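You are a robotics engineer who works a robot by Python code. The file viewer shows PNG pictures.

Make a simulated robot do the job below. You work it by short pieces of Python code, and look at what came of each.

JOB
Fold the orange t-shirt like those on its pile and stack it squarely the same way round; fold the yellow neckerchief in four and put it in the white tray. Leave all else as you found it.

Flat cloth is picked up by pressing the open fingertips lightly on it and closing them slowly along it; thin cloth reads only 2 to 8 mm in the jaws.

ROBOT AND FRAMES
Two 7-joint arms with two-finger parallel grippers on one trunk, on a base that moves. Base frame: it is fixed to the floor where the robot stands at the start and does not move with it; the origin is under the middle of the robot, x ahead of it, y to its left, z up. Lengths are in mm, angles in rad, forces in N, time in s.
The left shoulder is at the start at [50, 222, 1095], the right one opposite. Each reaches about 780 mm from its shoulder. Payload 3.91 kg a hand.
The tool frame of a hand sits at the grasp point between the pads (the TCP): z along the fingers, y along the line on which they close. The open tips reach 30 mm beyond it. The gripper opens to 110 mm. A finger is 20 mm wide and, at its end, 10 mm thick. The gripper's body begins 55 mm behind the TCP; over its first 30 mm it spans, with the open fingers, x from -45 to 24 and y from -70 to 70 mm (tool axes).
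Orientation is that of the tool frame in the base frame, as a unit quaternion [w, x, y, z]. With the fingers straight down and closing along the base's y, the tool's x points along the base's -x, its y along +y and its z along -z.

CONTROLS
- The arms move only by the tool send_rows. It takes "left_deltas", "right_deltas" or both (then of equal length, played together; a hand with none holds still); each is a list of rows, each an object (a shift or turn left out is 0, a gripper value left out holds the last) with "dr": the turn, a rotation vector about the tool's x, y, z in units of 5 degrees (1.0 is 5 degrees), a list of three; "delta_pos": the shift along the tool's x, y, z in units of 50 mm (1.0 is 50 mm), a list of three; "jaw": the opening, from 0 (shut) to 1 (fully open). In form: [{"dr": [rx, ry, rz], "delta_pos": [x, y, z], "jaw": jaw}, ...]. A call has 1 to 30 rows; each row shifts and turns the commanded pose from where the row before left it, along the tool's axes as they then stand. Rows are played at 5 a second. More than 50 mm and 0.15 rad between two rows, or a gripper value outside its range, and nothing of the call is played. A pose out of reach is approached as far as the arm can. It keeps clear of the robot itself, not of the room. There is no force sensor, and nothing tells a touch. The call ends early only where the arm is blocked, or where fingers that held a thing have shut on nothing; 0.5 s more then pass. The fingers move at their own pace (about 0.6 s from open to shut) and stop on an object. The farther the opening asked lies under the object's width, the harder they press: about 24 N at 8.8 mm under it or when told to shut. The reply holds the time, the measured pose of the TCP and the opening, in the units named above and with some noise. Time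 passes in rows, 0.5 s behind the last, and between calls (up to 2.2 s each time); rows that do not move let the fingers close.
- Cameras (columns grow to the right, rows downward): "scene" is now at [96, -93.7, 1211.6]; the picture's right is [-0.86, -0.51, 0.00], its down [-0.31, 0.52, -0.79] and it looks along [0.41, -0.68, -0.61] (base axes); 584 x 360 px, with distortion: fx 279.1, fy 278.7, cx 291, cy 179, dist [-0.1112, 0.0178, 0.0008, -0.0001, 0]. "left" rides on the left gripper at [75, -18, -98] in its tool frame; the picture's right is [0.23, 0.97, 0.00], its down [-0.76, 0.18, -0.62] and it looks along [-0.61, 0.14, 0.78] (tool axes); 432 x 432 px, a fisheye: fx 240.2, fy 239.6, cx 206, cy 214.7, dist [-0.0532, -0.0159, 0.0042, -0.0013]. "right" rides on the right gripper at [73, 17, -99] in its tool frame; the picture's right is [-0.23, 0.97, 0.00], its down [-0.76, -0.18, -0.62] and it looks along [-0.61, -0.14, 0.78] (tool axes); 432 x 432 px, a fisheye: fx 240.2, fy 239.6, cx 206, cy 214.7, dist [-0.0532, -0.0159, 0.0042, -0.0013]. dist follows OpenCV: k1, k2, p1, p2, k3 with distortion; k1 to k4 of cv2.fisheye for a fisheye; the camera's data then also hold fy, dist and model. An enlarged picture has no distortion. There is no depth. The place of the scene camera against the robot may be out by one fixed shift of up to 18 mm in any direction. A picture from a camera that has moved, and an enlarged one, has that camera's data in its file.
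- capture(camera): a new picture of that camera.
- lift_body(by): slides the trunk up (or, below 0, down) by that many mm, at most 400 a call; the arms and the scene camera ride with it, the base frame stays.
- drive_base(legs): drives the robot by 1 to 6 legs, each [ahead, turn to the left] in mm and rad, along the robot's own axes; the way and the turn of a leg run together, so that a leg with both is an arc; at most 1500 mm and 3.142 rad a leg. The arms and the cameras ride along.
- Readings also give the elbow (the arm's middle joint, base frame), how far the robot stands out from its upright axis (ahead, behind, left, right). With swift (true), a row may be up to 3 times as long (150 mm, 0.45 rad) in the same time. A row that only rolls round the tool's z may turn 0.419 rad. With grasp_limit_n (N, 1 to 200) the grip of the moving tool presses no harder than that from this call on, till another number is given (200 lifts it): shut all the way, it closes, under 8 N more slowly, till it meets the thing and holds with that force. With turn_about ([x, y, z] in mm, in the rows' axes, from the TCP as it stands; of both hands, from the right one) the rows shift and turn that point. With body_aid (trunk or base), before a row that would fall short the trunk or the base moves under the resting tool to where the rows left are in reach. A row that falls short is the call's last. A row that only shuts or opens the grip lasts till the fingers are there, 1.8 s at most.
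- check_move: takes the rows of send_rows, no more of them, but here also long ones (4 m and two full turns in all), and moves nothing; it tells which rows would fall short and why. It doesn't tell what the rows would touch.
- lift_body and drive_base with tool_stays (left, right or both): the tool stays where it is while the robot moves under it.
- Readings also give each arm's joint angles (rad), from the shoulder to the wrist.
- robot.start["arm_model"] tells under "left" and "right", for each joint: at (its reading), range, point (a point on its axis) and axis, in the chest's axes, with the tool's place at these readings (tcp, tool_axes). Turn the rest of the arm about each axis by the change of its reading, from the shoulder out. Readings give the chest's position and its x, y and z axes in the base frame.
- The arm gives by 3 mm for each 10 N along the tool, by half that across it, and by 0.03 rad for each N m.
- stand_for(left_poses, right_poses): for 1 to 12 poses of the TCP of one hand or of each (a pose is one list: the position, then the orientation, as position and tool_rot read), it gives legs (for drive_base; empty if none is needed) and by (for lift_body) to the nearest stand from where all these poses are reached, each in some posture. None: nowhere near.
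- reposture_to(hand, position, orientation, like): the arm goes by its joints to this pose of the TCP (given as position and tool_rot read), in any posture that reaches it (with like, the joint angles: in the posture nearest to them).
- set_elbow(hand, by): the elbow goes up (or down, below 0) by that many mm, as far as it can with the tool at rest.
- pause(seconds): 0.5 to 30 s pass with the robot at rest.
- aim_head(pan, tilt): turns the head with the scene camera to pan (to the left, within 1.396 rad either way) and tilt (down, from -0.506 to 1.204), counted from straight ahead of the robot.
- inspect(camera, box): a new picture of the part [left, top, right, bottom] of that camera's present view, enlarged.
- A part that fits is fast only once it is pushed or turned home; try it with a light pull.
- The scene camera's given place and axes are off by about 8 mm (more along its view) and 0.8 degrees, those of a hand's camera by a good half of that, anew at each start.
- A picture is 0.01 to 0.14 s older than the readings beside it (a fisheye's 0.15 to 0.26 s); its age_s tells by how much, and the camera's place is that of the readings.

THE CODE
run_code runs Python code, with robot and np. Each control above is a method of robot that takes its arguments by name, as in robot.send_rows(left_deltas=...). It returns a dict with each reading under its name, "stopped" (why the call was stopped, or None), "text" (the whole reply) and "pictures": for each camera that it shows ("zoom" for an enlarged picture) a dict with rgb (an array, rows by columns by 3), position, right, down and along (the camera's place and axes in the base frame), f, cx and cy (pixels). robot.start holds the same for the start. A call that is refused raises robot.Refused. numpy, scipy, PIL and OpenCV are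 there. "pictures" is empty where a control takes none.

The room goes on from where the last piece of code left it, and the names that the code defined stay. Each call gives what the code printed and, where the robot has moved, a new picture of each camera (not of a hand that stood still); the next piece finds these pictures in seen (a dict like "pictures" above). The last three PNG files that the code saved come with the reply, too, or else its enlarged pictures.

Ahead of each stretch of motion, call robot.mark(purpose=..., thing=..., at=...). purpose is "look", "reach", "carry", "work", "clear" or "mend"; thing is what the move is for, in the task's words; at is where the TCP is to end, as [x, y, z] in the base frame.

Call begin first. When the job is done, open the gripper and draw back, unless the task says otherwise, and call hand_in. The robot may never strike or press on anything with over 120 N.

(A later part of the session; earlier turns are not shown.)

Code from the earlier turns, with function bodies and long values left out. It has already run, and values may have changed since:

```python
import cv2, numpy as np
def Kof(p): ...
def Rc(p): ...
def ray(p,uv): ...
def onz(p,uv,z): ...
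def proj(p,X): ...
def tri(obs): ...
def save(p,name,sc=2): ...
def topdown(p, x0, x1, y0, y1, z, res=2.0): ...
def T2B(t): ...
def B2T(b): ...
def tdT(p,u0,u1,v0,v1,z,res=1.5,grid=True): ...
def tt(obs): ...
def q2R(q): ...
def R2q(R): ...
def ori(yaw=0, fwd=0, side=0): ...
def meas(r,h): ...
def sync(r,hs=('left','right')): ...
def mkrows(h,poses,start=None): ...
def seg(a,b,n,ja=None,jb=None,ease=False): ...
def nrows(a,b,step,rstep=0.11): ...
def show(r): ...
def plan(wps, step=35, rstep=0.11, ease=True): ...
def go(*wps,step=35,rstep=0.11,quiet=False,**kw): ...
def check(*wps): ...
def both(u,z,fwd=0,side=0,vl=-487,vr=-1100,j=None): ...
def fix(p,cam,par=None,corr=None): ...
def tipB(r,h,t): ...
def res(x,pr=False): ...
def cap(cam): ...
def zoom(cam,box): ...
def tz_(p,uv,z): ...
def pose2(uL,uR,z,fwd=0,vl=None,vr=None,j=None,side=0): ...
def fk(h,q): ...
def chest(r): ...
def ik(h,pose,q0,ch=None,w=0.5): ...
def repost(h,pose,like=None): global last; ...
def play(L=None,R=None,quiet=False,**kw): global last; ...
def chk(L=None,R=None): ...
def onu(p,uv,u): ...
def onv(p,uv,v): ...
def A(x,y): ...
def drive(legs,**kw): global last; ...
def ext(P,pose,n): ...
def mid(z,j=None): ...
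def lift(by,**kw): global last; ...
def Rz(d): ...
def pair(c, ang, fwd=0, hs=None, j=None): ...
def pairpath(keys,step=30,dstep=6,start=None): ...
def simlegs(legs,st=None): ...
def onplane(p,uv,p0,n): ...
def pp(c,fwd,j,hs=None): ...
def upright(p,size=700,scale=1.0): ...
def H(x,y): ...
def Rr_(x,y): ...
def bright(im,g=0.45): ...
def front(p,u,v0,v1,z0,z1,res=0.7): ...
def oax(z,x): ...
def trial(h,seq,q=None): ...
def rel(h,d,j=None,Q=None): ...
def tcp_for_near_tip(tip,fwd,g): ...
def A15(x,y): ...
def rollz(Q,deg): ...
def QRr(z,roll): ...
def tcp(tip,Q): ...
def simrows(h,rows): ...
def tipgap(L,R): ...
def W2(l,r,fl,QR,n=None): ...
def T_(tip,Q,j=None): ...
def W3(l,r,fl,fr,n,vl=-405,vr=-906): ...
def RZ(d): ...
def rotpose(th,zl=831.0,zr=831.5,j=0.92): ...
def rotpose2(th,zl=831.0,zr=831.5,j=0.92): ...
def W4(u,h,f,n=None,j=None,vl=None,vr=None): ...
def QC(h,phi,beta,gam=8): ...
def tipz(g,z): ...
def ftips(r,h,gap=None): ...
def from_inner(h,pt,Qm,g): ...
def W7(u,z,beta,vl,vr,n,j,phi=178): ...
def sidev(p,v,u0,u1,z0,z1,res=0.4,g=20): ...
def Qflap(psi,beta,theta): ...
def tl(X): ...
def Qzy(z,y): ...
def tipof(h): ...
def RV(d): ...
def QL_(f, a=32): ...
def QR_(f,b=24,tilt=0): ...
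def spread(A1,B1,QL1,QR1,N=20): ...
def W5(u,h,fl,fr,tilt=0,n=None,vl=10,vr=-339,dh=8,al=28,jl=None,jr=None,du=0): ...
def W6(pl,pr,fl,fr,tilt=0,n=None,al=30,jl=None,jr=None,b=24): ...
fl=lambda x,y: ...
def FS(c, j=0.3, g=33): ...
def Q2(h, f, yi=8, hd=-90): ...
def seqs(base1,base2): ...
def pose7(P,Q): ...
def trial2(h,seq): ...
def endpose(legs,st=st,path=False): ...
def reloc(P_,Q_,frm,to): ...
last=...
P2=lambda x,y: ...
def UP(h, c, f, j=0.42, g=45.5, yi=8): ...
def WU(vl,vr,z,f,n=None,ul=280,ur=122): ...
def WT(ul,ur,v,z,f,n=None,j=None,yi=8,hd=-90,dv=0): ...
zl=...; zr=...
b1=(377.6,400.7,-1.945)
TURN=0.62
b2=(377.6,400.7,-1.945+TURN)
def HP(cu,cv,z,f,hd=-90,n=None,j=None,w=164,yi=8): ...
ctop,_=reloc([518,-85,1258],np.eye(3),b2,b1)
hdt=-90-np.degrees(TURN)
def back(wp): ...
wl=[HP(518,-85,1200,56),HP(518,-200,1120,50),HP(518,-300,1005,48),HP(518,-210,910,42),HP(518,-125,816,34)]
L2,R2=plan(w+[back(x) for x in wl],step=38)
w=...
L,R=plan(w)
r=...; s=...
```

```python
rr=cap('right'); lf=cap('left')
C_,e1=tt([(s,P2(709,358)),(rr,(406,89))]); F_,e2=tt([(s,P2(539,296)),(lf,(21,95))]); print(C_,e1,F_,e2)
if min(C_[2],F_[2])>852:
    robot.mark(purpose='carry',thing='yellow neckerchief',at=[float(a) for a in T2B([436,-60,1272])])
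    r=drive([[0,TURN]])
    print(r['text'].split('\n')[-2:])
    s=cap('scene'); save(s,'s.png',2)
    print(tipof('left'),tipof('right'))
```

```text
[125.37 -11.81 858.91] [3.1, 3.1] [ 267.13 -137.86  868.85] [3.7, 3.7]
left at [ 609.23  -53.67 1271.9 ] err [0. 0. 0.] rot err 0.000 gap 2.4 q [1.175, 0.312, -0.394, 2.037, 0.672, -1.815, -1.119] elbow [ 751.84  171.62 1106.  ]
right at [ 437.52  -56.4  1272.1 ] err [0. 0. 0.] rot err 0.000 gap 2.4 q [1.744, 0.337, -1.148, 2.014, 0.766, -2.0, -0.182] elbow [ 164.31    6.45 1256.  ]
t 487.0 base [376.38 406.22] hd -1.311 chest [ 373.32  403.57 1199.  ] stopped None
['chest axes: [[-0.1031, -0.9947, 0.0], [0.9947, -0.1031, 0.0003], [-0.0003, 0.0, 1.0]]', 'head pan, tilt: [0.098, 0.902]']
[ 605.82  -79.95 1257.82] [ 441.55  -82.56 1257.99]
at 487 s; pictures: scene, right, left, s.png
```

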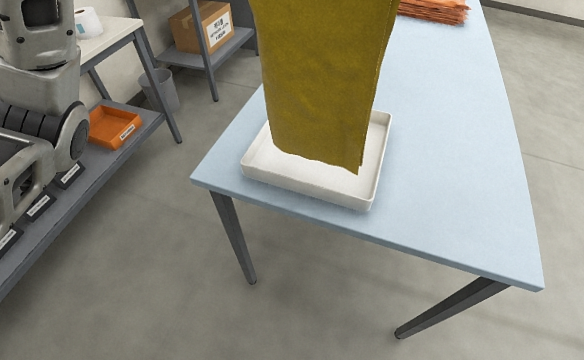

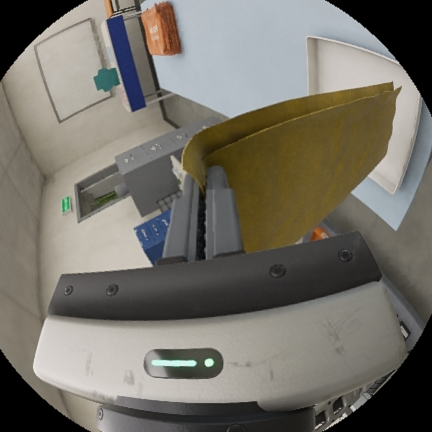

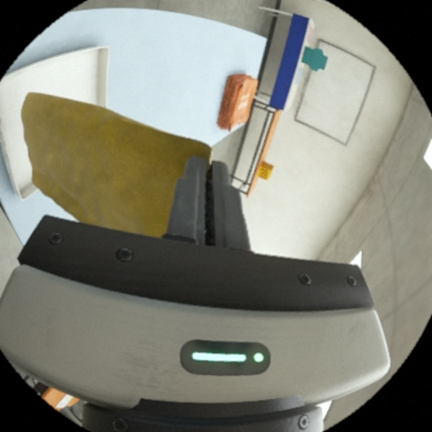

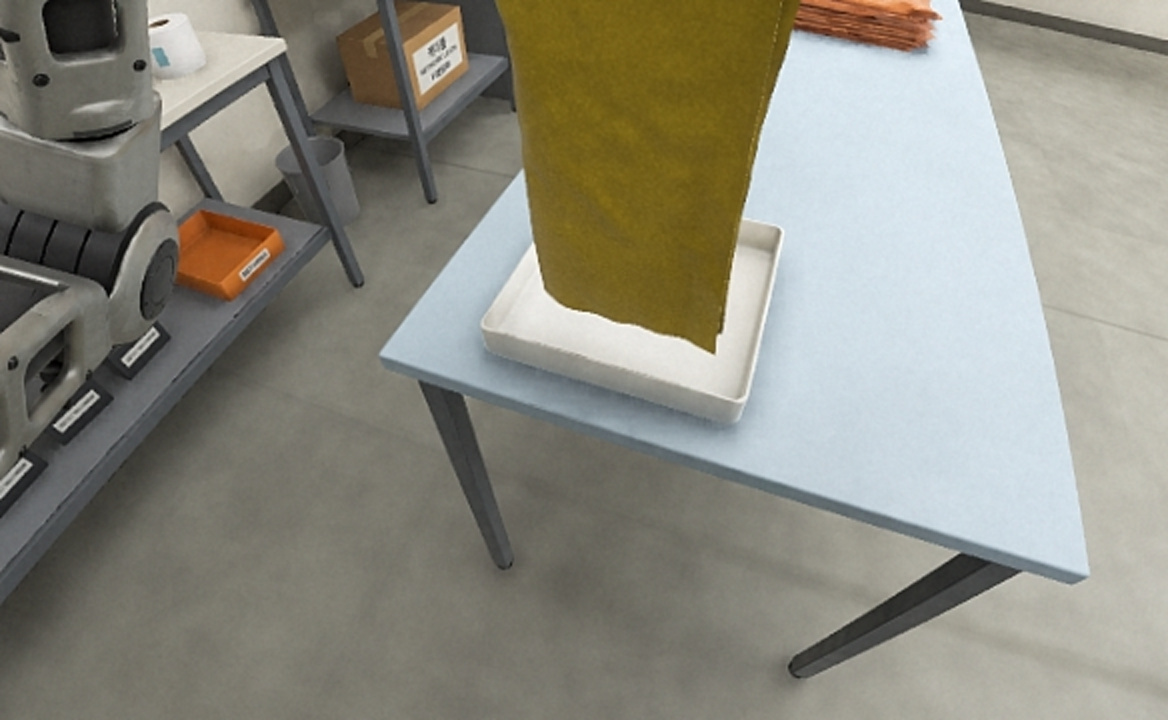

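```python
zr=zoom('right',[285,20,432,215]); save(zr,'zr.png',2)
zl=zoom('left',[0,30,150,220]); save(zl,'zl.png',2)
zs=zoom('scene',[230,95,410,225]); save(zs,'zs.png',2)
```

```text
at 488 s; pictures: zr.png, zl.png, zs.png
```

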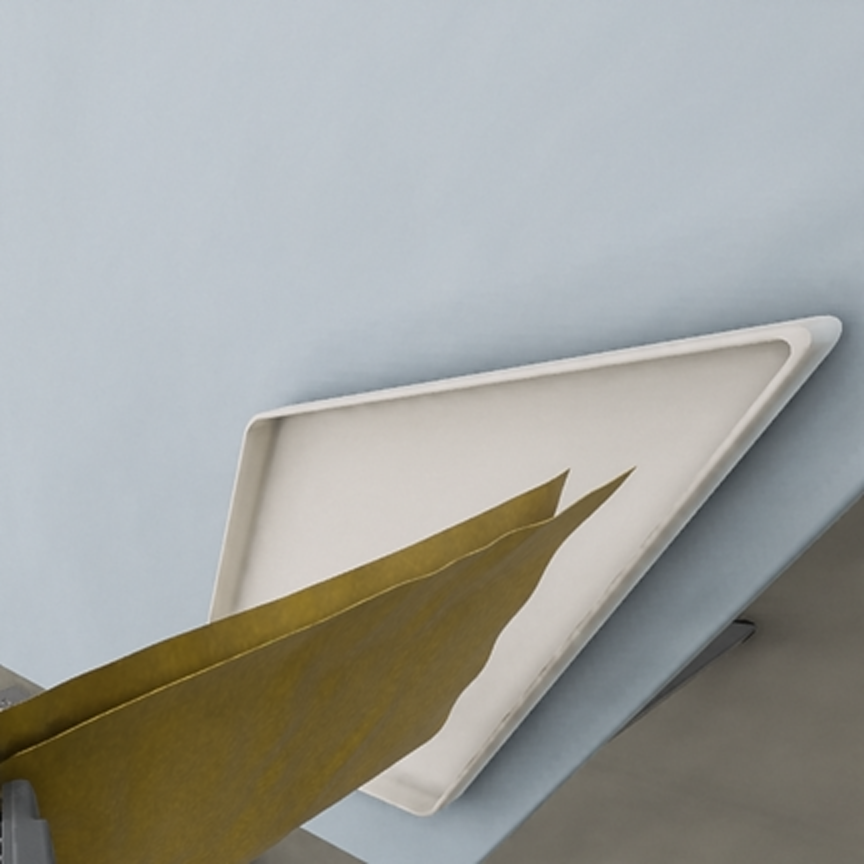

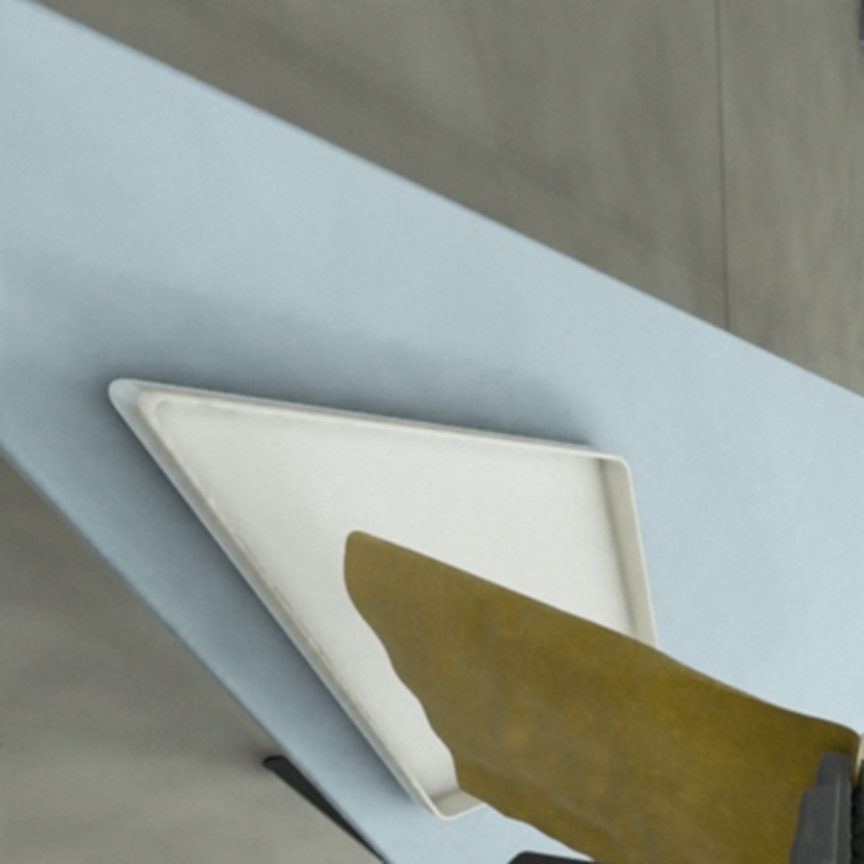

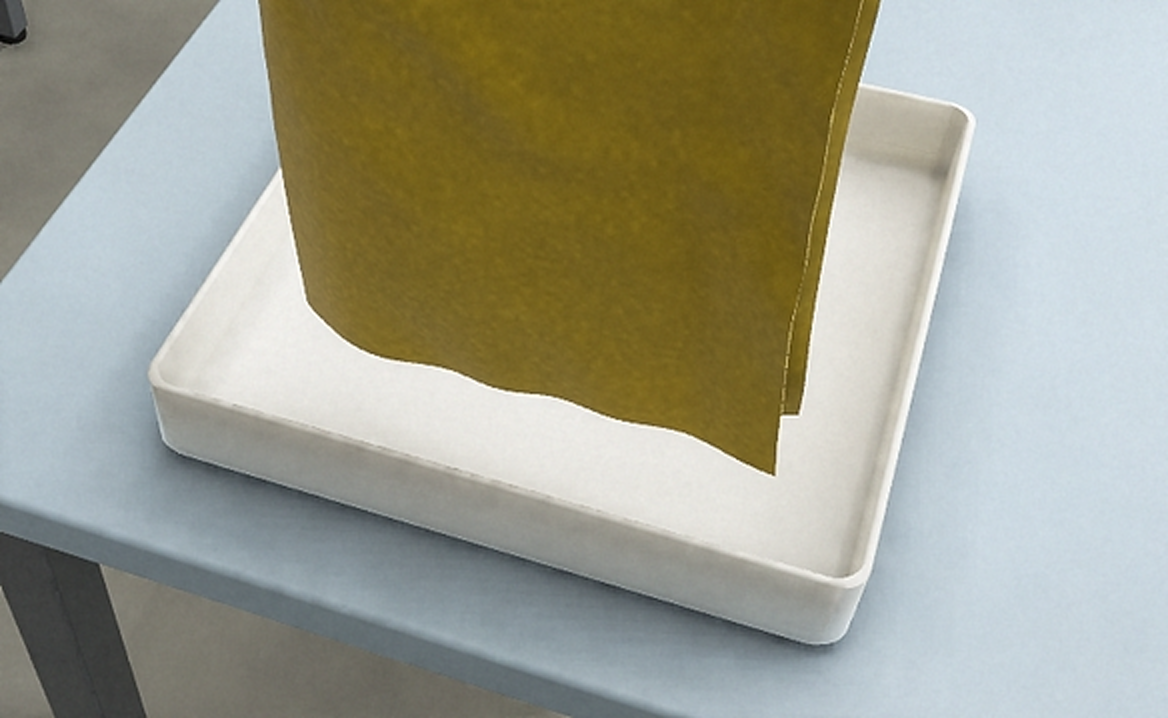

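```python
print('rim near-right',tt([(zr,P2(803,328)),(zl,P2(443,820))]),tz_(zr,P2(803,328),840),tz_(zs,P2(860,584),840))
print('rim near-left',tt([(zr,P2(430,816)),(zl,P2(140,394))]),tz_(zl,P2(140,394),840),tz_(zs,P2(152,380),840))
print('rim far-right',tz_(zr,P2(252,417),840),tz_(zs,P2(972,110),840),'far-left',tz_(zl,P2(626,459),840))
print('C',tt([(zr,P2(636,466)),(zs,P2(775,476))]),'B',tt([(zr,P2(570,468)),(zs,P2(798,414))]),'fold',tt([(zl,P2(350,533)),(zs,P2(307,300))]))
print('floor far-right', tz_(zs,P2(935,178),803), tz_(zr,P2(283,420),803))
```

```text
rim near-right (array([371.12, -53.52, 845.41]), [1.0, 1.0]) [[371.38 -55.51 840.  ]] [[377.6  -53.57 840.  ]]
rim near-left (array([654.21, -52.75, 843.69]), [1.5, 1.5]) [[653.94 -54.97 840.  ]] [[662.52 -55.14 840.  ]]
rim far-right [[ 370.01 -332.72  840.  ]] [[ 375.9  -340.35  840.  ]] far-left [[ 653.82 -339.31  840.  ]]
C (array([414.4 , -72.77, 861.96]), [2.3, 2.3]) B (array([412.53, -95.2 , 872.48]), [2.4, 2.4]) fold (array([605.6 , -93.04, 871.43]), [3.1, 3.1])
floor far-right [[ 382.51 -332.54  803.  ]] [[ 376.94 -327.57  803.  ]]
at 488 s; pictures: none, as the robot has not moved
```

```python
w=[HP(521,-74,1222,60,n=2),HP(520,-82,1199,58,n=2),HP(520,-132,1174,56,n=3),HP(520,-195,1126,53,n=3),HP(520,-232,1085,51,n=2)]
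L,R=plan(w); r=chk(L,R)
if 'every row' in r['text']:
    robot.mark(purpose='carry',thing='yellow neckerchief',at=[float(a) for a in T2B(R[-1][0])])
    r=play(L,R)
    zs=zoom('scene',[230,95,410,225]); save(zs,'zs.png',2)
    zr=zoom('right',[260,20,432,240]); save(zr,'zr.png',2)
    zl=zoom('left',[0,30,170,240]); save(zl,'zl.png',2)
```

```text
every row is in reach
NOTE ["left joints allow a turn about the tool's z of: [2.094, -2.618]", "right joints allow a turn about the tool's z of: [4.363, -3.142]"]
left at [ 605.57 -208.76 1103.2 ] err [ 0.32  0.15 -0.68] rot err 0.006 gap 2.4 q [1.059, 0.183, -0.59, 1.386, 0.546, -1.316, -1.347] elbow [ 710.89  166.85 1069.  ]
right at [ 434.98 -209.35 1103.3 ] err [ 0.23 -0.44 -0.58] rot err 0.005 gap 2.4 q [1.59, 0.45, -1.52, 1.6, 0.73, -1.381, -0.239] elbow [ 134.71    2.76 1205.  ]
t 490.9 base [376.41 406.13] hd -1.311 chest [ 373.66  403.81 1198.7 ] stopped None
at 492 s; pictures: scene, right, left, zs.png, zr.png, zl.png
```

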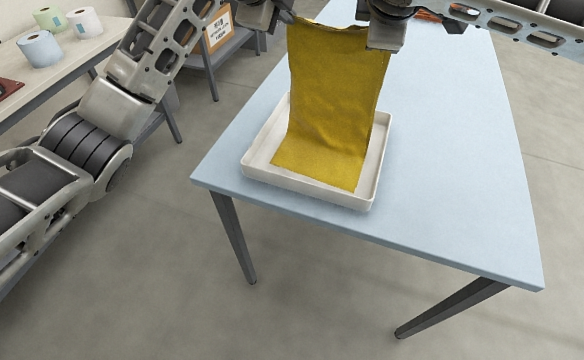

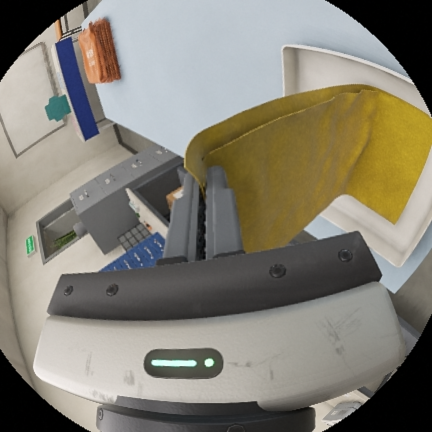

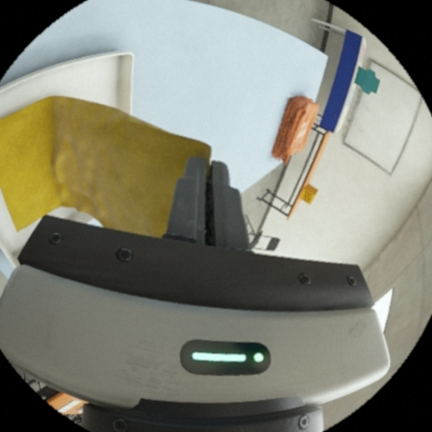

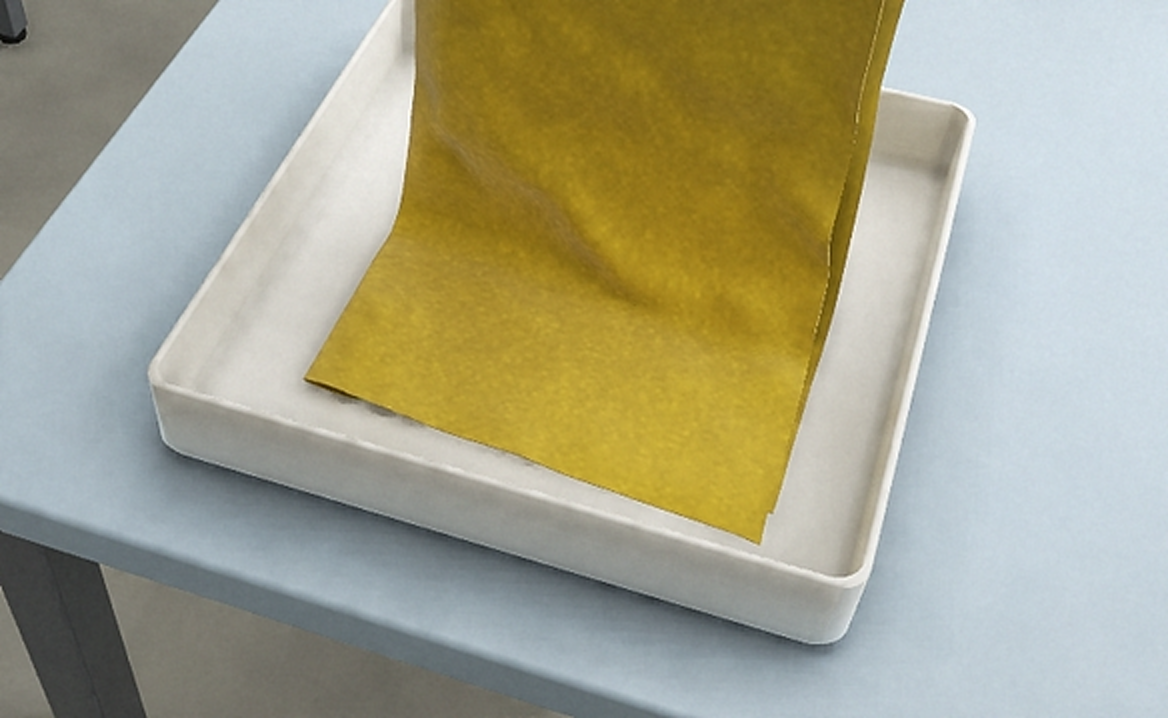

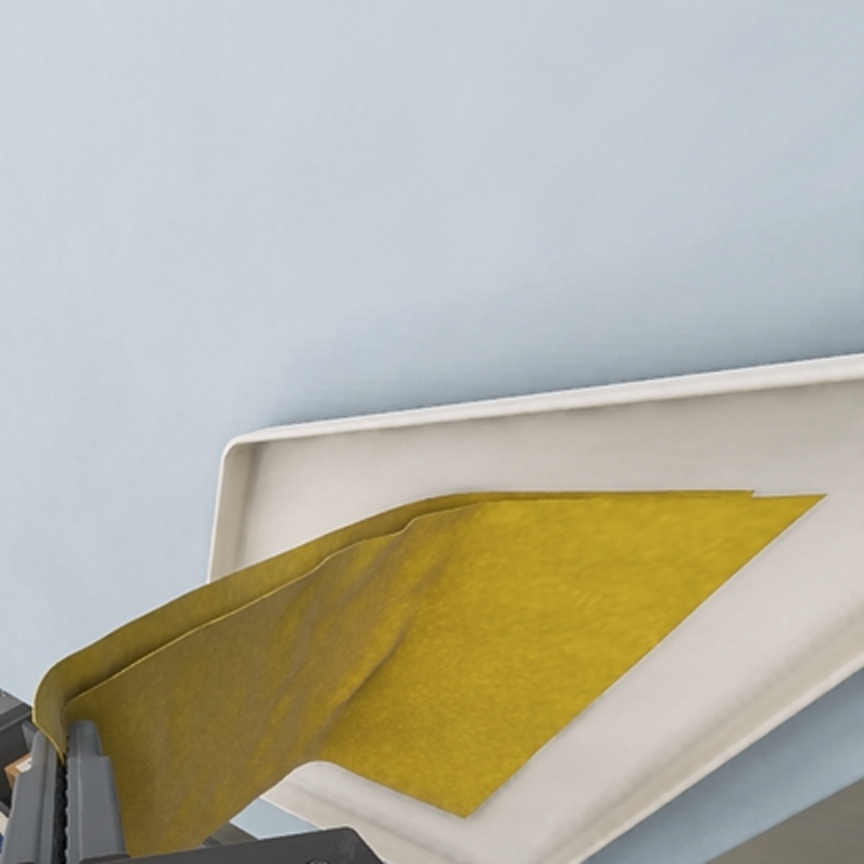

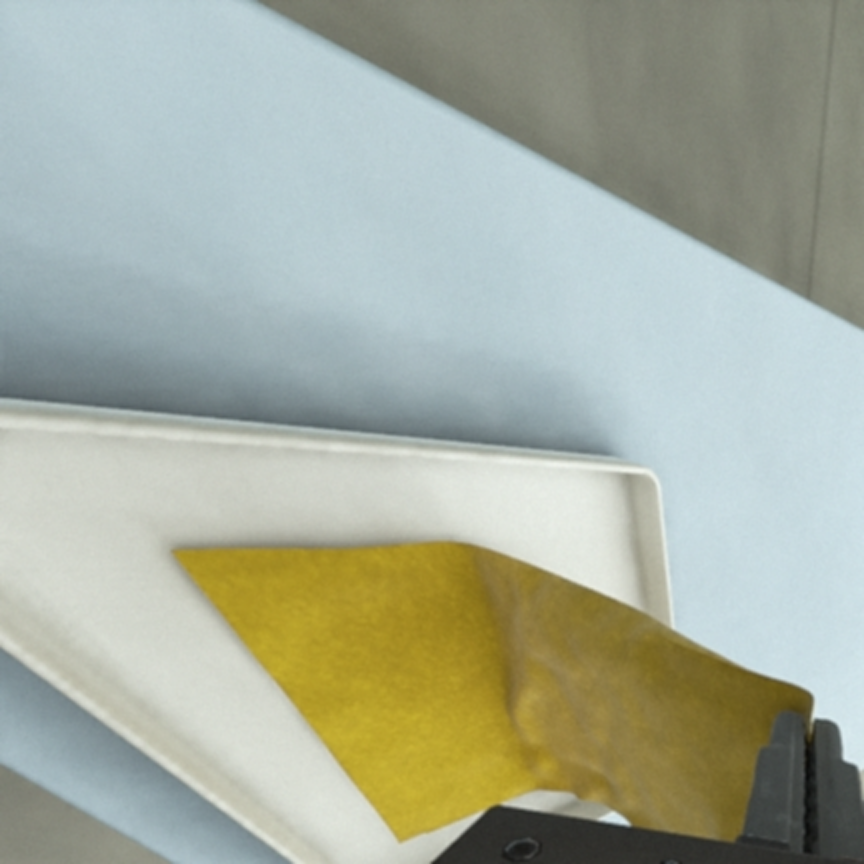

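```python
print('C',tt([(zr,P2(827,494)),(zl,P2(400,842))]),tz_(zr,P2(827,494),807),tz_(zs,P2(759,544),807))
print('B',tz_(zr,P2(755,490),806),tz_(zs,P2(773,513),806))
print('F',tt([(zr,P2(466,819)),(zl,P2(173,550))]),tz_(zl,P2(173,550),807),tz_(zs,P2(304,379),807))
print('right edge',[tz_(zr,P2(*p),806).round(0)[0] for p in ((700,491),(600,491),(520,491))])
print('left edge',[tz_(zl,P2(*p),808).round(0)[0] for p in ((250,549),(330,548),(400,544))])
```

```text
C (array([408.64, -88.91, 805.81]), [0.9, 0.9]) [[408.45 -88.17 807.  ]] [[415.43 -83.45 807.  ]]
B [[ 407.01 -105.21  806.  ]] [[ 413.48 -101.19  806.  ]]
F (array([ 610.09, -103.01,  809.5 ]), [0.5, 0.5]) [[ 609.55 -103.32  807.  ]] [[ 618.76 -102.69  807.  ]]
right edge [array([ 407., -119.,  806.]), array([ 406., -149.,  806.]), array([ 406., -177.,  806.])]
left edge [array([ 609., -126.,  808.]), array([ 608., -154.,  808.]), array([ 609., -183.,  808.])]
at 492 s; pictures: none, as the robot has not moved
```

```python
w=[HP(518,-262,1040,50,n=2),HP(516,-274,1012,49,n=2),HP(515,-243,978,48,n=2),HP(514,-192,918,46,n=3),HP(514,-152,864,44,n=3),HP(514,-138,844,43,n=2)]
L,R=plan(w); r=chk(L,R)
if 'every row' in r['text']:
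    robot.mark(purpose='work',thing='yellow neckerchief',at=[float(a) for a in T2B(R[-1][0])])
    r=play(L,R)
    zs=zoom('scene',[230,85,410,215]); save(zs,'zs.png',2)
    rr=cap('right'); save(np.rot90(np.array(rr['rgb']),-1).copy(),'zr.png',2)
    lf=cap('left'); save(np.rot90(np.array(lf['rgb']),1).copy(),'zl.png',2)
```

```text
every row is in reach
NOTE ["left joints allow a turn about the tool's z of: [3.491, -1.745]", "right joints allow a turn about the tool's z of: [4.014, -3.665]"]
left at [ 598.32 -116.8   865.8 ] err [-0.53  0.94 -0.14] rot err 0.005 gap 2.4 q [0.539, 0.314, -0.695, 1.557, 0.363, -1.065, -1.265] elbow [719.54 277.   960.  ]
right at [ 429.04 -117.75  865.9 ] err [-0.11 -0.01 -0.04] rot err 0.003 gap 2.4 q [1.178, 0.428, -1.731, 1.676, 0.386, -1.295, 0.103] elbow [ 135.48   23.36 1089.  ]
t 495.6 base [376.38 406.22] hd -1.311 chest [ 373.6   403.68 1198.5 ] stopped None
at 496 s; pictures: scene, right, left, zs.png, zr.png, zl.png
```

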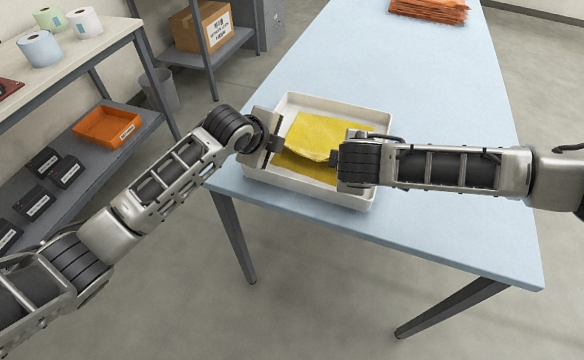

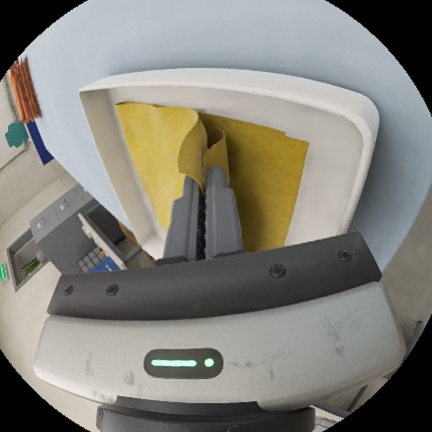

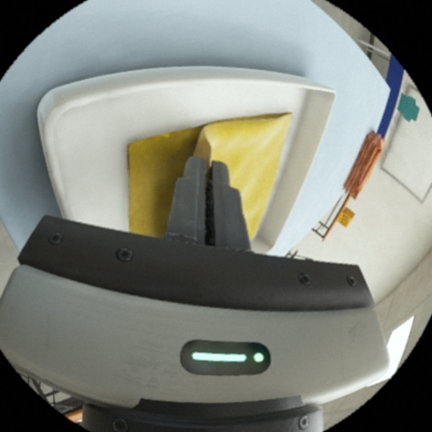

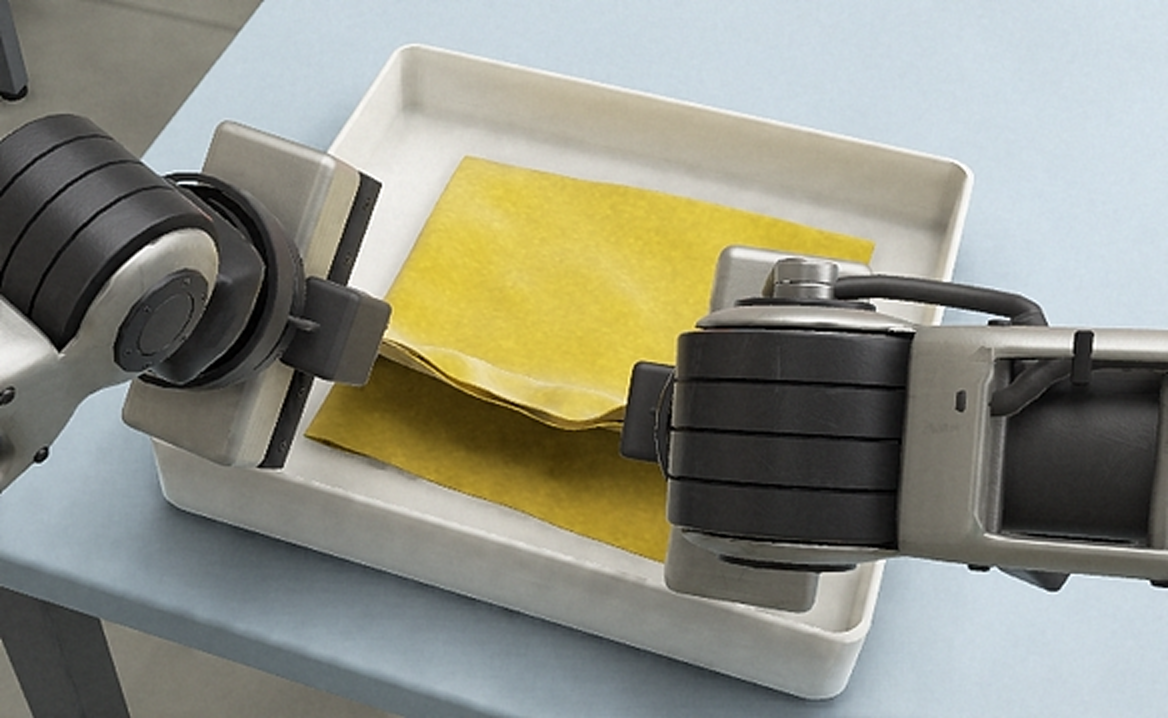

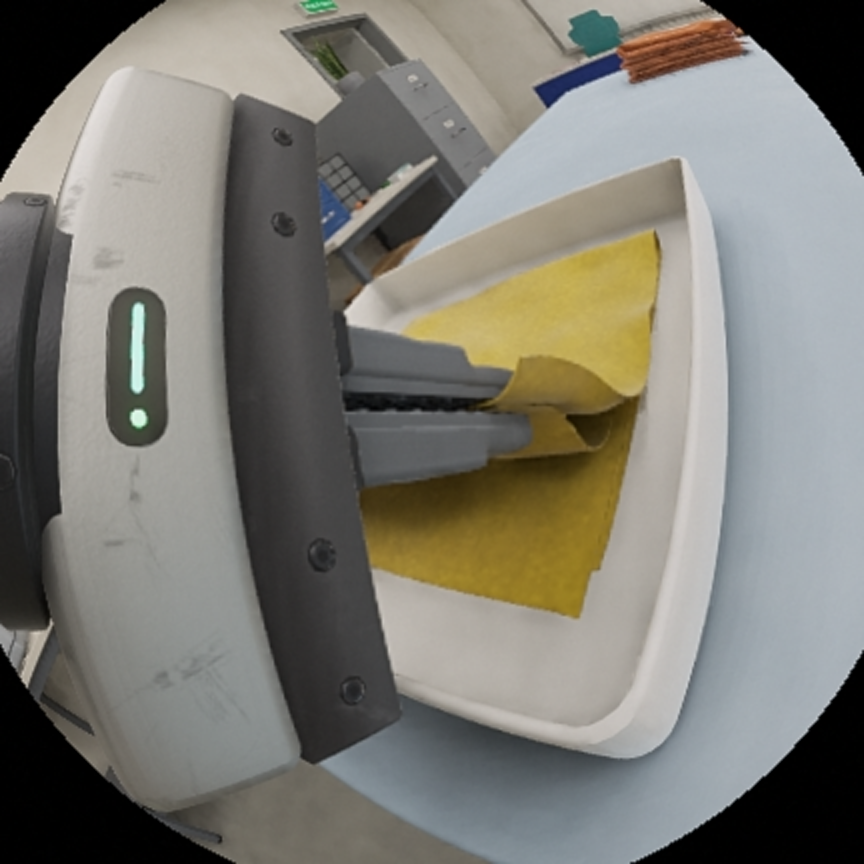

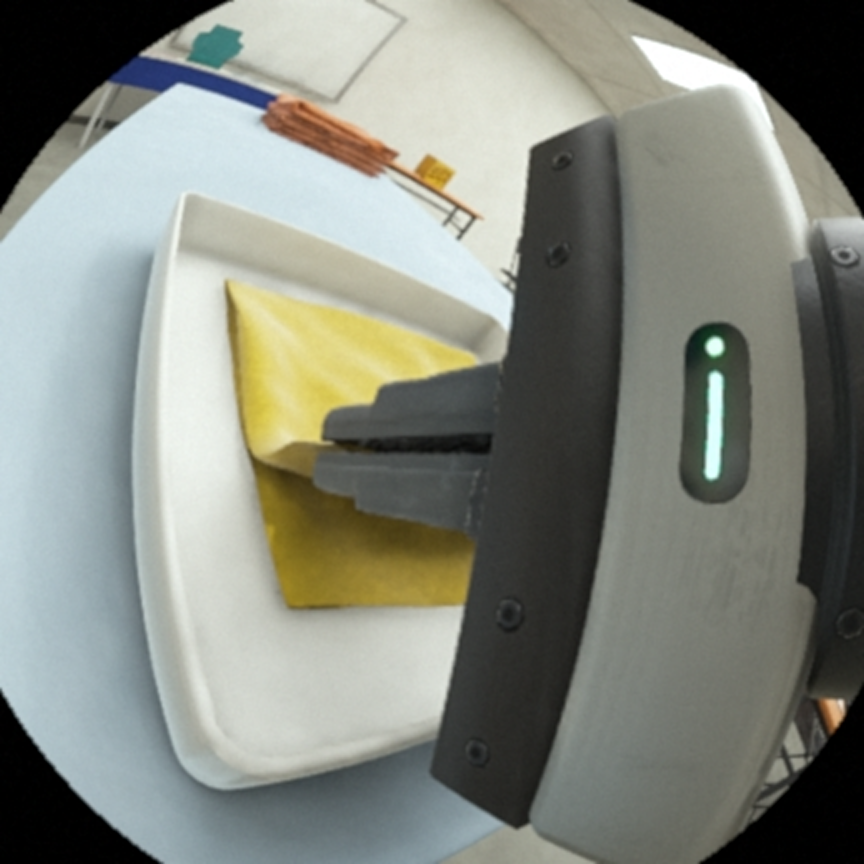

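```python
print('foldR',tz_(rr,(116,103.5),809).round(0),'foldL',tz_(lf,(291,113.5),809).round(0),'C',tz_(rr,(309,141),807).round(0),'B',tz_(rr,(285,131),806).round(0),'F',tz_(lf,(127.5,143.5),807).round(0))
zr=zoom('right',[130,80,280,230]); save(np.rot90(np.array(zr['rgb']),-1).copy(),'zr.png',2)
zl=zoom('left',[130,80,280,230]); save(np.rot90(np.array(zl['rgb']),1).copy(),'zl.png',2)
print(tipof('left'),tipof('right'))
```

```text
foldR [[ 402. -307.  809.]] foldL [[ 609. -298.  809.]] C [[405. -89. 807.]] B [[ 404. -106.  806.]] F [[ 611. -103.  807.]]
[ 596. -138.  844.] [ 432. -138.  844.]
at 496 s; pictures: zr.png, zl.png
```

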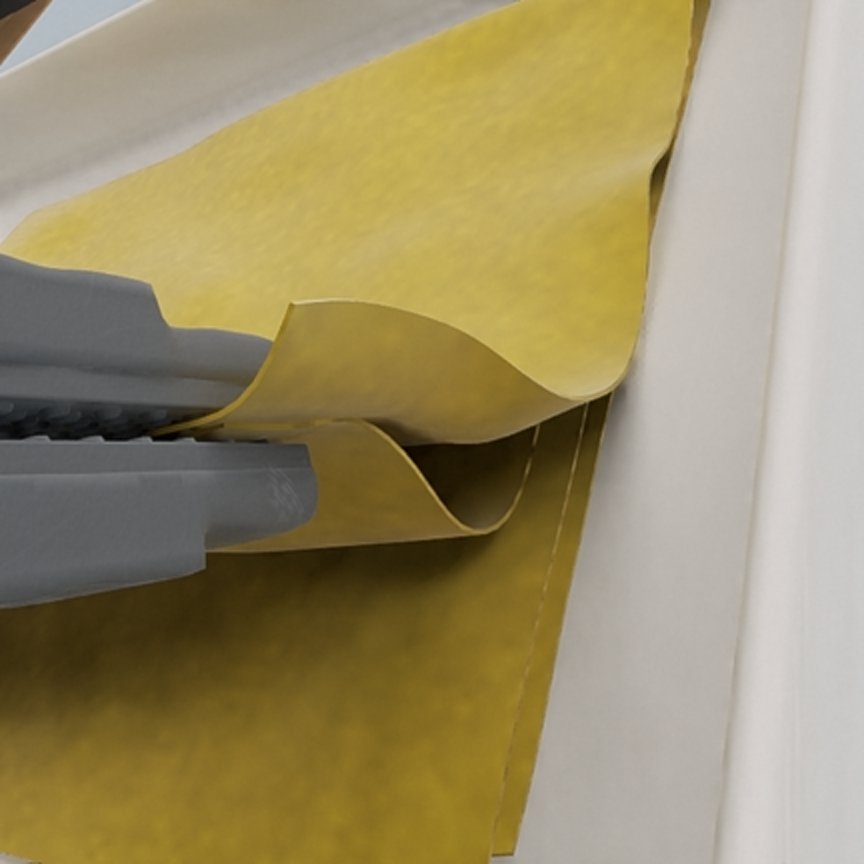

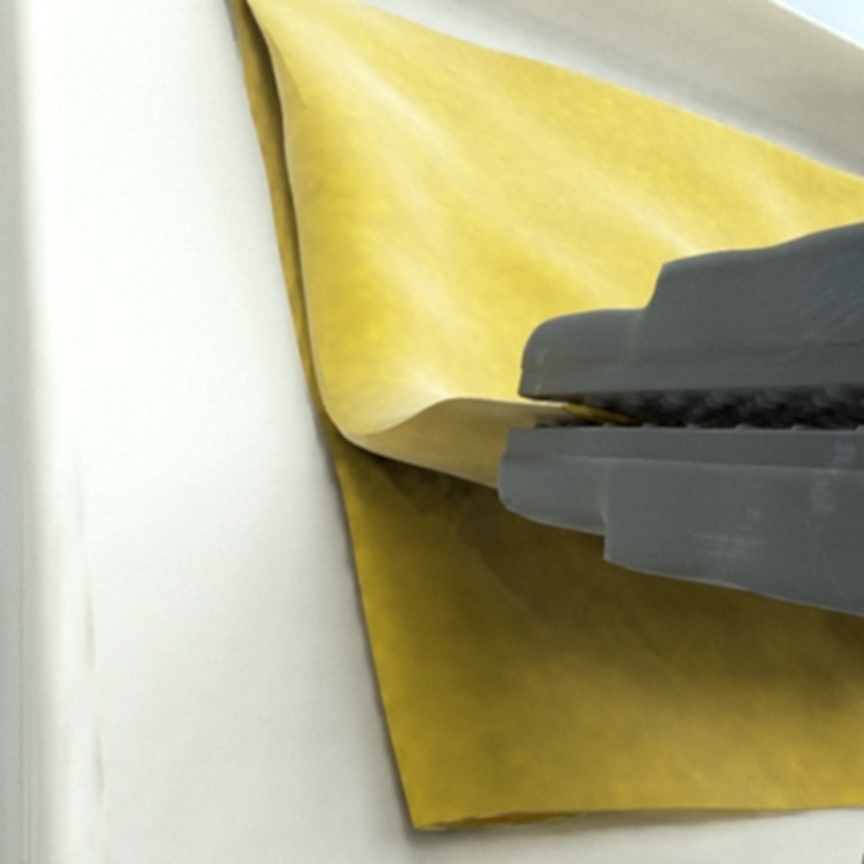

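```python
def HS(v,z,f,j=None,g=2.4,n=None,ul=596.5,ur=429.5,dv=1):
    d={}
    for h,u,vv in (('left',ul,v),('right',ur,v+dv)):
        Q=Q2(h,f); up=Q[:,1]*np.sign(Q[2,1])
        d[h]=T_(np.array([u,vv,z])+up*(g-2.4)/2,Q,j)
    if n: d['n']=n
    return d
wd=[HS(-123,828,42,n=2),HS(-115,817.5,41,n=2)]
wr=[HS(-115,817.5,41,0.13,15,n=2),HS(-103,823,38,0.17,19,n=2),HS(-90,846,35,0.2,22,n=2),HS(-70,900,35,0.3,33,n=2),HS(-30,1000,38,0.4,45,n=4,ul=640,ur=380)]
L,R=plan(wd+wr); r=chk(L,R)
def rimclear(x,g):
    Q=x[1]; up=Q[:,1]*np.sign(Q[2,1]); t=x[0]+30*Q[:,2]; pts=[]
    for s_ in np.arange(0,86,3):
        for a in (-11,11): pts.append(t-s_*Q[:,2]-up*(g/2+(10 if s_<18 else 17))+a*Q[:,0])
    for b in np.arange(-68,69,4):
        for a in (-48,0,26):
            for c in (85,100,115): pts.append(t-c*Q[:,2]+up*b+a*Q[:,0])
    pts=np.array(pts); dv=np.maximum(np.abs(pts[:,1]+52.5)-2.5,0); dz=np.maximum(pts[:,2]-845,0)
    return np.hypot(dv,dz).min().round(0), pts[:,2].min().round(0)
for a,b in zip(L,R): g=max(2.4,(a[2] or 0)*110); print((a[0]+30*a[1][:,2]).round(0),rimclear(a,g),rimclear(b,g))
```

```text
every row is in reach
[ 596. -131.  836.] (np.float64(21.0), np.float64(828.0)) (np.float64(21.0), np.float64(828.0))
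[ 596. -123.  828.] (np.float64(20.0), np.float64(821.0)) (np.float64(19.0), np.float64(821.0))
[ 596. -119.  823.] (np.float64(14.0), np.float64(815.0)) (np.float64(13.0), np.float64(815.0))
[ 596. -115.  818.] (np.float64(8.0), np.float64(810.0)) (np.float64(8.0), np.float64(810.0))
[ 596. -117.  820.] (np.float64(9.0), np.float64(811.0)) (np.float64(8.0), np.float64(811.0))
[ 596. -120.  822.] (np.float64(9.0), np.float64(810.0)) (np.float64(8.0), np.float64(810.0))
[ 596. -115.  825.] (np.float64(7.0), np.float64(813.0)) (np.float64(6.0), np.float64(813.0))
[ 596. -109.  828.] (np.float64(5.0), np.float64(816.0)) (np.float64(5.0), np.float64(816.0))
[ 595. -104.  840.] (np.float64(8.0), np.float64(828.0)) (np.float64(7.0), np.float64(828.0))
[595. -98. 852.] (np.float64(10.0), np.float64(840.0)) (np.float64(9.0), np.float64(840.0))
[595. -90. 880.] (np.float64(26.0), np.float64(867.0)) (np.float64(25.0), np.float64(867.0))
[595. -82. 909.] (np.float64(49.0), np.float64(894.0)) (np.float64(49.0), np.float64(894.0))
[605. -73. 935.] (np.float64(74.0), np.float64(919.0)) (np.float64(74.0), np.float64(919.0))
[616. -65. 961.] (np.float64(99.0), np.float64(944.0)) (np.float64(99.0), np.float64(944.0))
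[627. -56. 987.] (np.float64(125.0), np.float64(968.0)) (np.float64(125.0), np.float64(968.0))
[ 638.  -47. 1013.] (np.float64(151.0), np.float64(993.0)) (np.float64(151.0), np.float64(993.0))
at 496 s; pictures: scene
```

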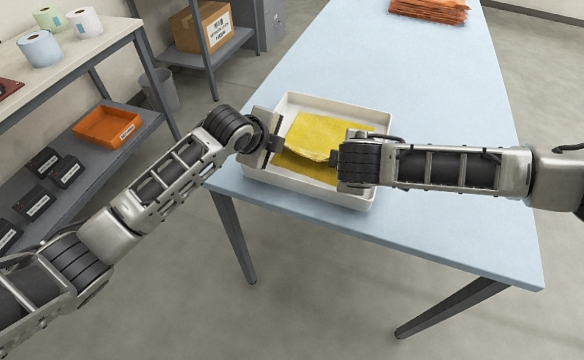

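```python
wd=[HS(-123,828,38,n=2),HS(-115,817,34,n=2)]
wr=[HS(-115,817,34,0.13,15,n=2),HS(-103,824,31,0.17,19,n=2),HS(-92,848,29,0.2,22,n=2),HS(-75,900,30,0.3,33,n=2),HS(-30,1000,36,0.4,45,n=4,ul=640,ur=380)]
L,R=plan(wd+wr); r=chk(L,R)
print([rimclear(a,max(2.4,(a[2] or 0)*110))[0] for a in R])
if 'every row' in r['text']:
    robot.mark(purpose='work',thing='yellow neckerchief',at=[float(a) for a in T2B(R[3][0])])
    r=play(L[:4],R[:4])
    zs=zoom('scene',[230,85,410,215]); save(zs,'zs.png',2)
    zr=zoom('right',[90,70,310,290]); save(np.rot90(np.array(zr['rgb']),-1).copy(),'zr.png',2)
    zl=zoom('left',[110,70,330,290]); save(np.rot90(np.array(zl['rgb']),1).copy(),'zl.png',2)
```

```text
every row is in reach
[np.float64(23.0), np.float64(23.0), np.float64(19.0), np.float64(14.0), np.float64(15.0), np.float64(15.0), np.float64(13.0), np.float64(10.0), np.float64(12.0), np.float64(14.0), np.float64(29.0), np.float64(50.0), np.float64(74.0), np.float64(99.0), np.float64(125.0), np.float64(151.0)]
NOTE ["left joints allow a turn about the tool's z of: [3.142, -1.92]", "right joints allow a turn about the tool's z of: [4.014, -3.665]"]
left at [598.47 -97.39 842.1 ] err [-0.36  1.    0.23] rot err 0.007 gap 2.4 q [0.553, 0.309, -0.719, 1.525, 0.422, -1.192, -1.276] elbow [718.73 273.49 962.  ]
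right at [427.3  -96.71 842.5 ] err [0.13 0.68 0.63] rot err 0.003 gap 2.4 q [1.152, 0.422, -1.707, 1.653, 0.538, -1.276, 0.033] elbow [ 135.71   25.58 1082.  ]
t 496.9 base [376.38 406.22] hd -1.311 chest [ 373.73  403.62 1198.5 ] stopped None
at 497 s; pictures: scene, right, left, zs.png, zr.png, zl.png
```

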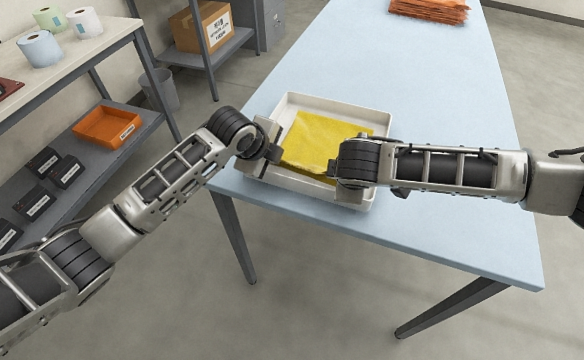

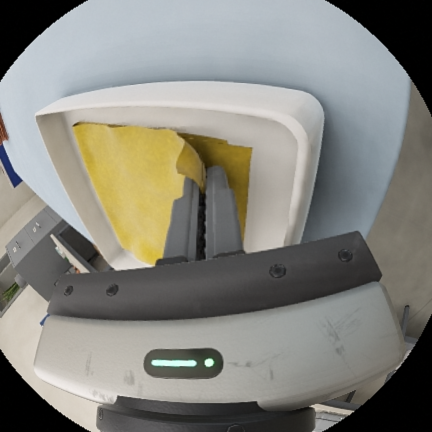

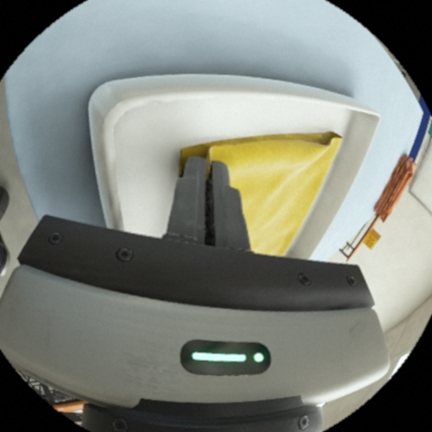

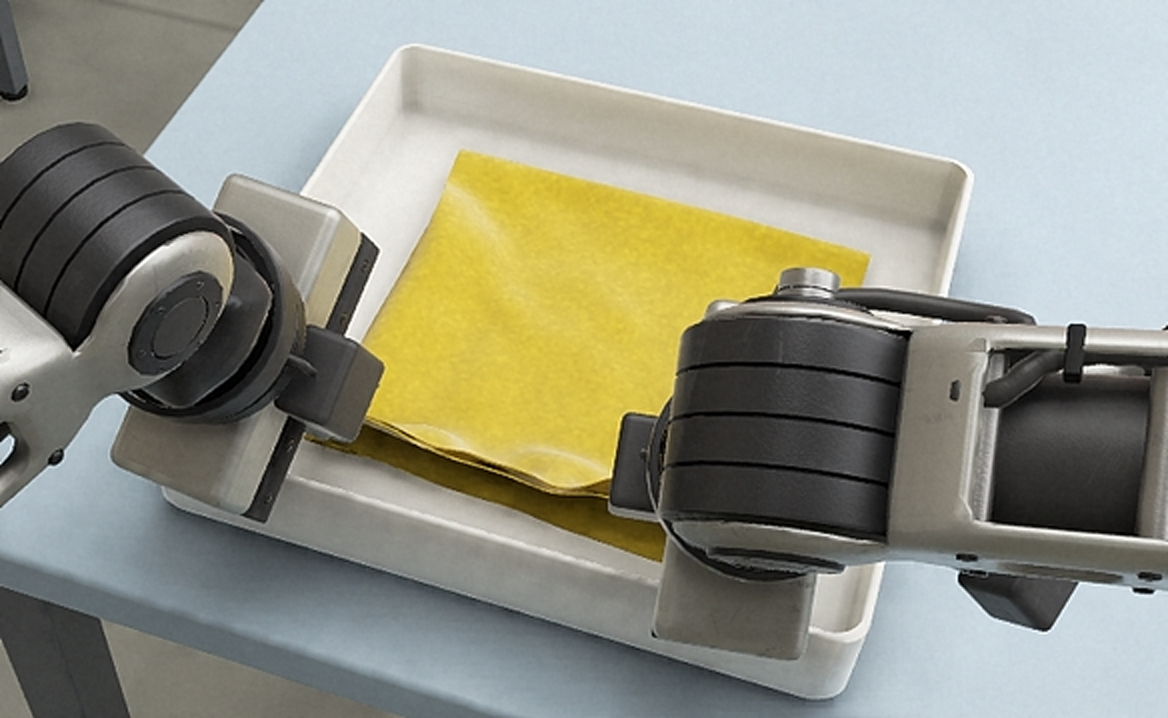

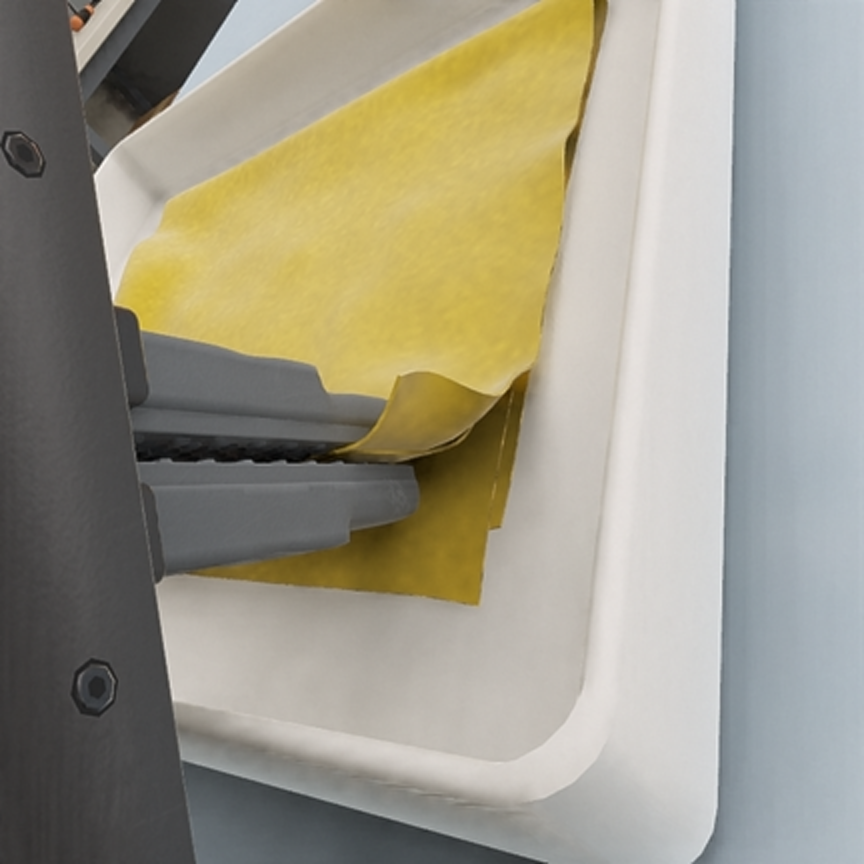

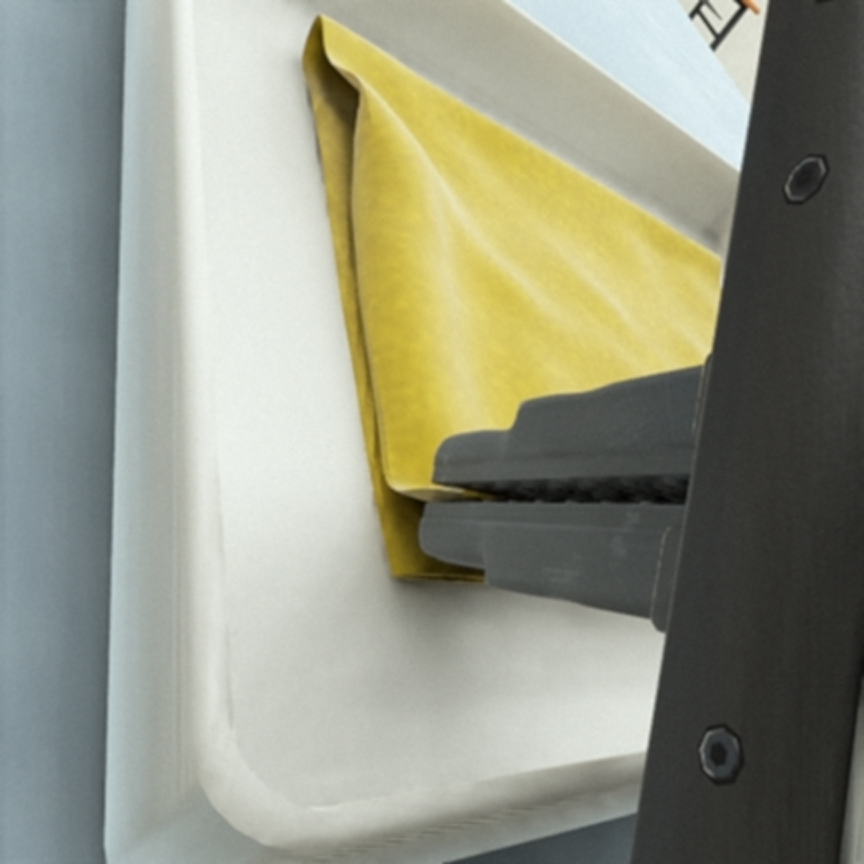

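```python
robot.mark(purpose='clear',thing='yellow neckerchief',at=[float(a) for a in T2B(R[-1][0])])
r=play(L[4:],R[4:])
s=cap('scene'); save(s,'s.png',2)
zr=zoom('right',[200,20,432,260]); save(np.rot90(np.array(zr['rgb']),-1).copy(),'zr.png',2)
zl=zoom('left',[0,30,230,270]); save(np.rot90(np.array(zl['rgb']),1).copy(),'zl.png',2)
```

```text
NOTE ["left joints allow a turn about the tool's z of: [2.094, -3.142]", "right joints allow a turn about the tool's z of: [3.142, -3.665]"]
left at [ 639.77  -29.53 1036.8 ] err [-0.29  0.07  0.01] rot err 0.003 gap 44.0 q [0.698, 0.485, -0.482, 2.059, 0.691, -1.742, -1.196] elbow [ 775.04  265.89 1005.  ]
right at [ 379.97  -28.53 1037.5 ] err [0.02 0.07 0.71] rot err 0.005 gap 44.0 q [1.461, 0.621, -1.487, 2.244, 0.888, -1.724, 0.089] elbow [  84.24   14.7  1172.  ]
t 500.3 base [376.38 406.22] hd -1.311 chest [ 373.63  403.58 1198.3 ] stopped None
at 500 s; pictures: scene, right, left, s.png, zr.png, zl.png
```

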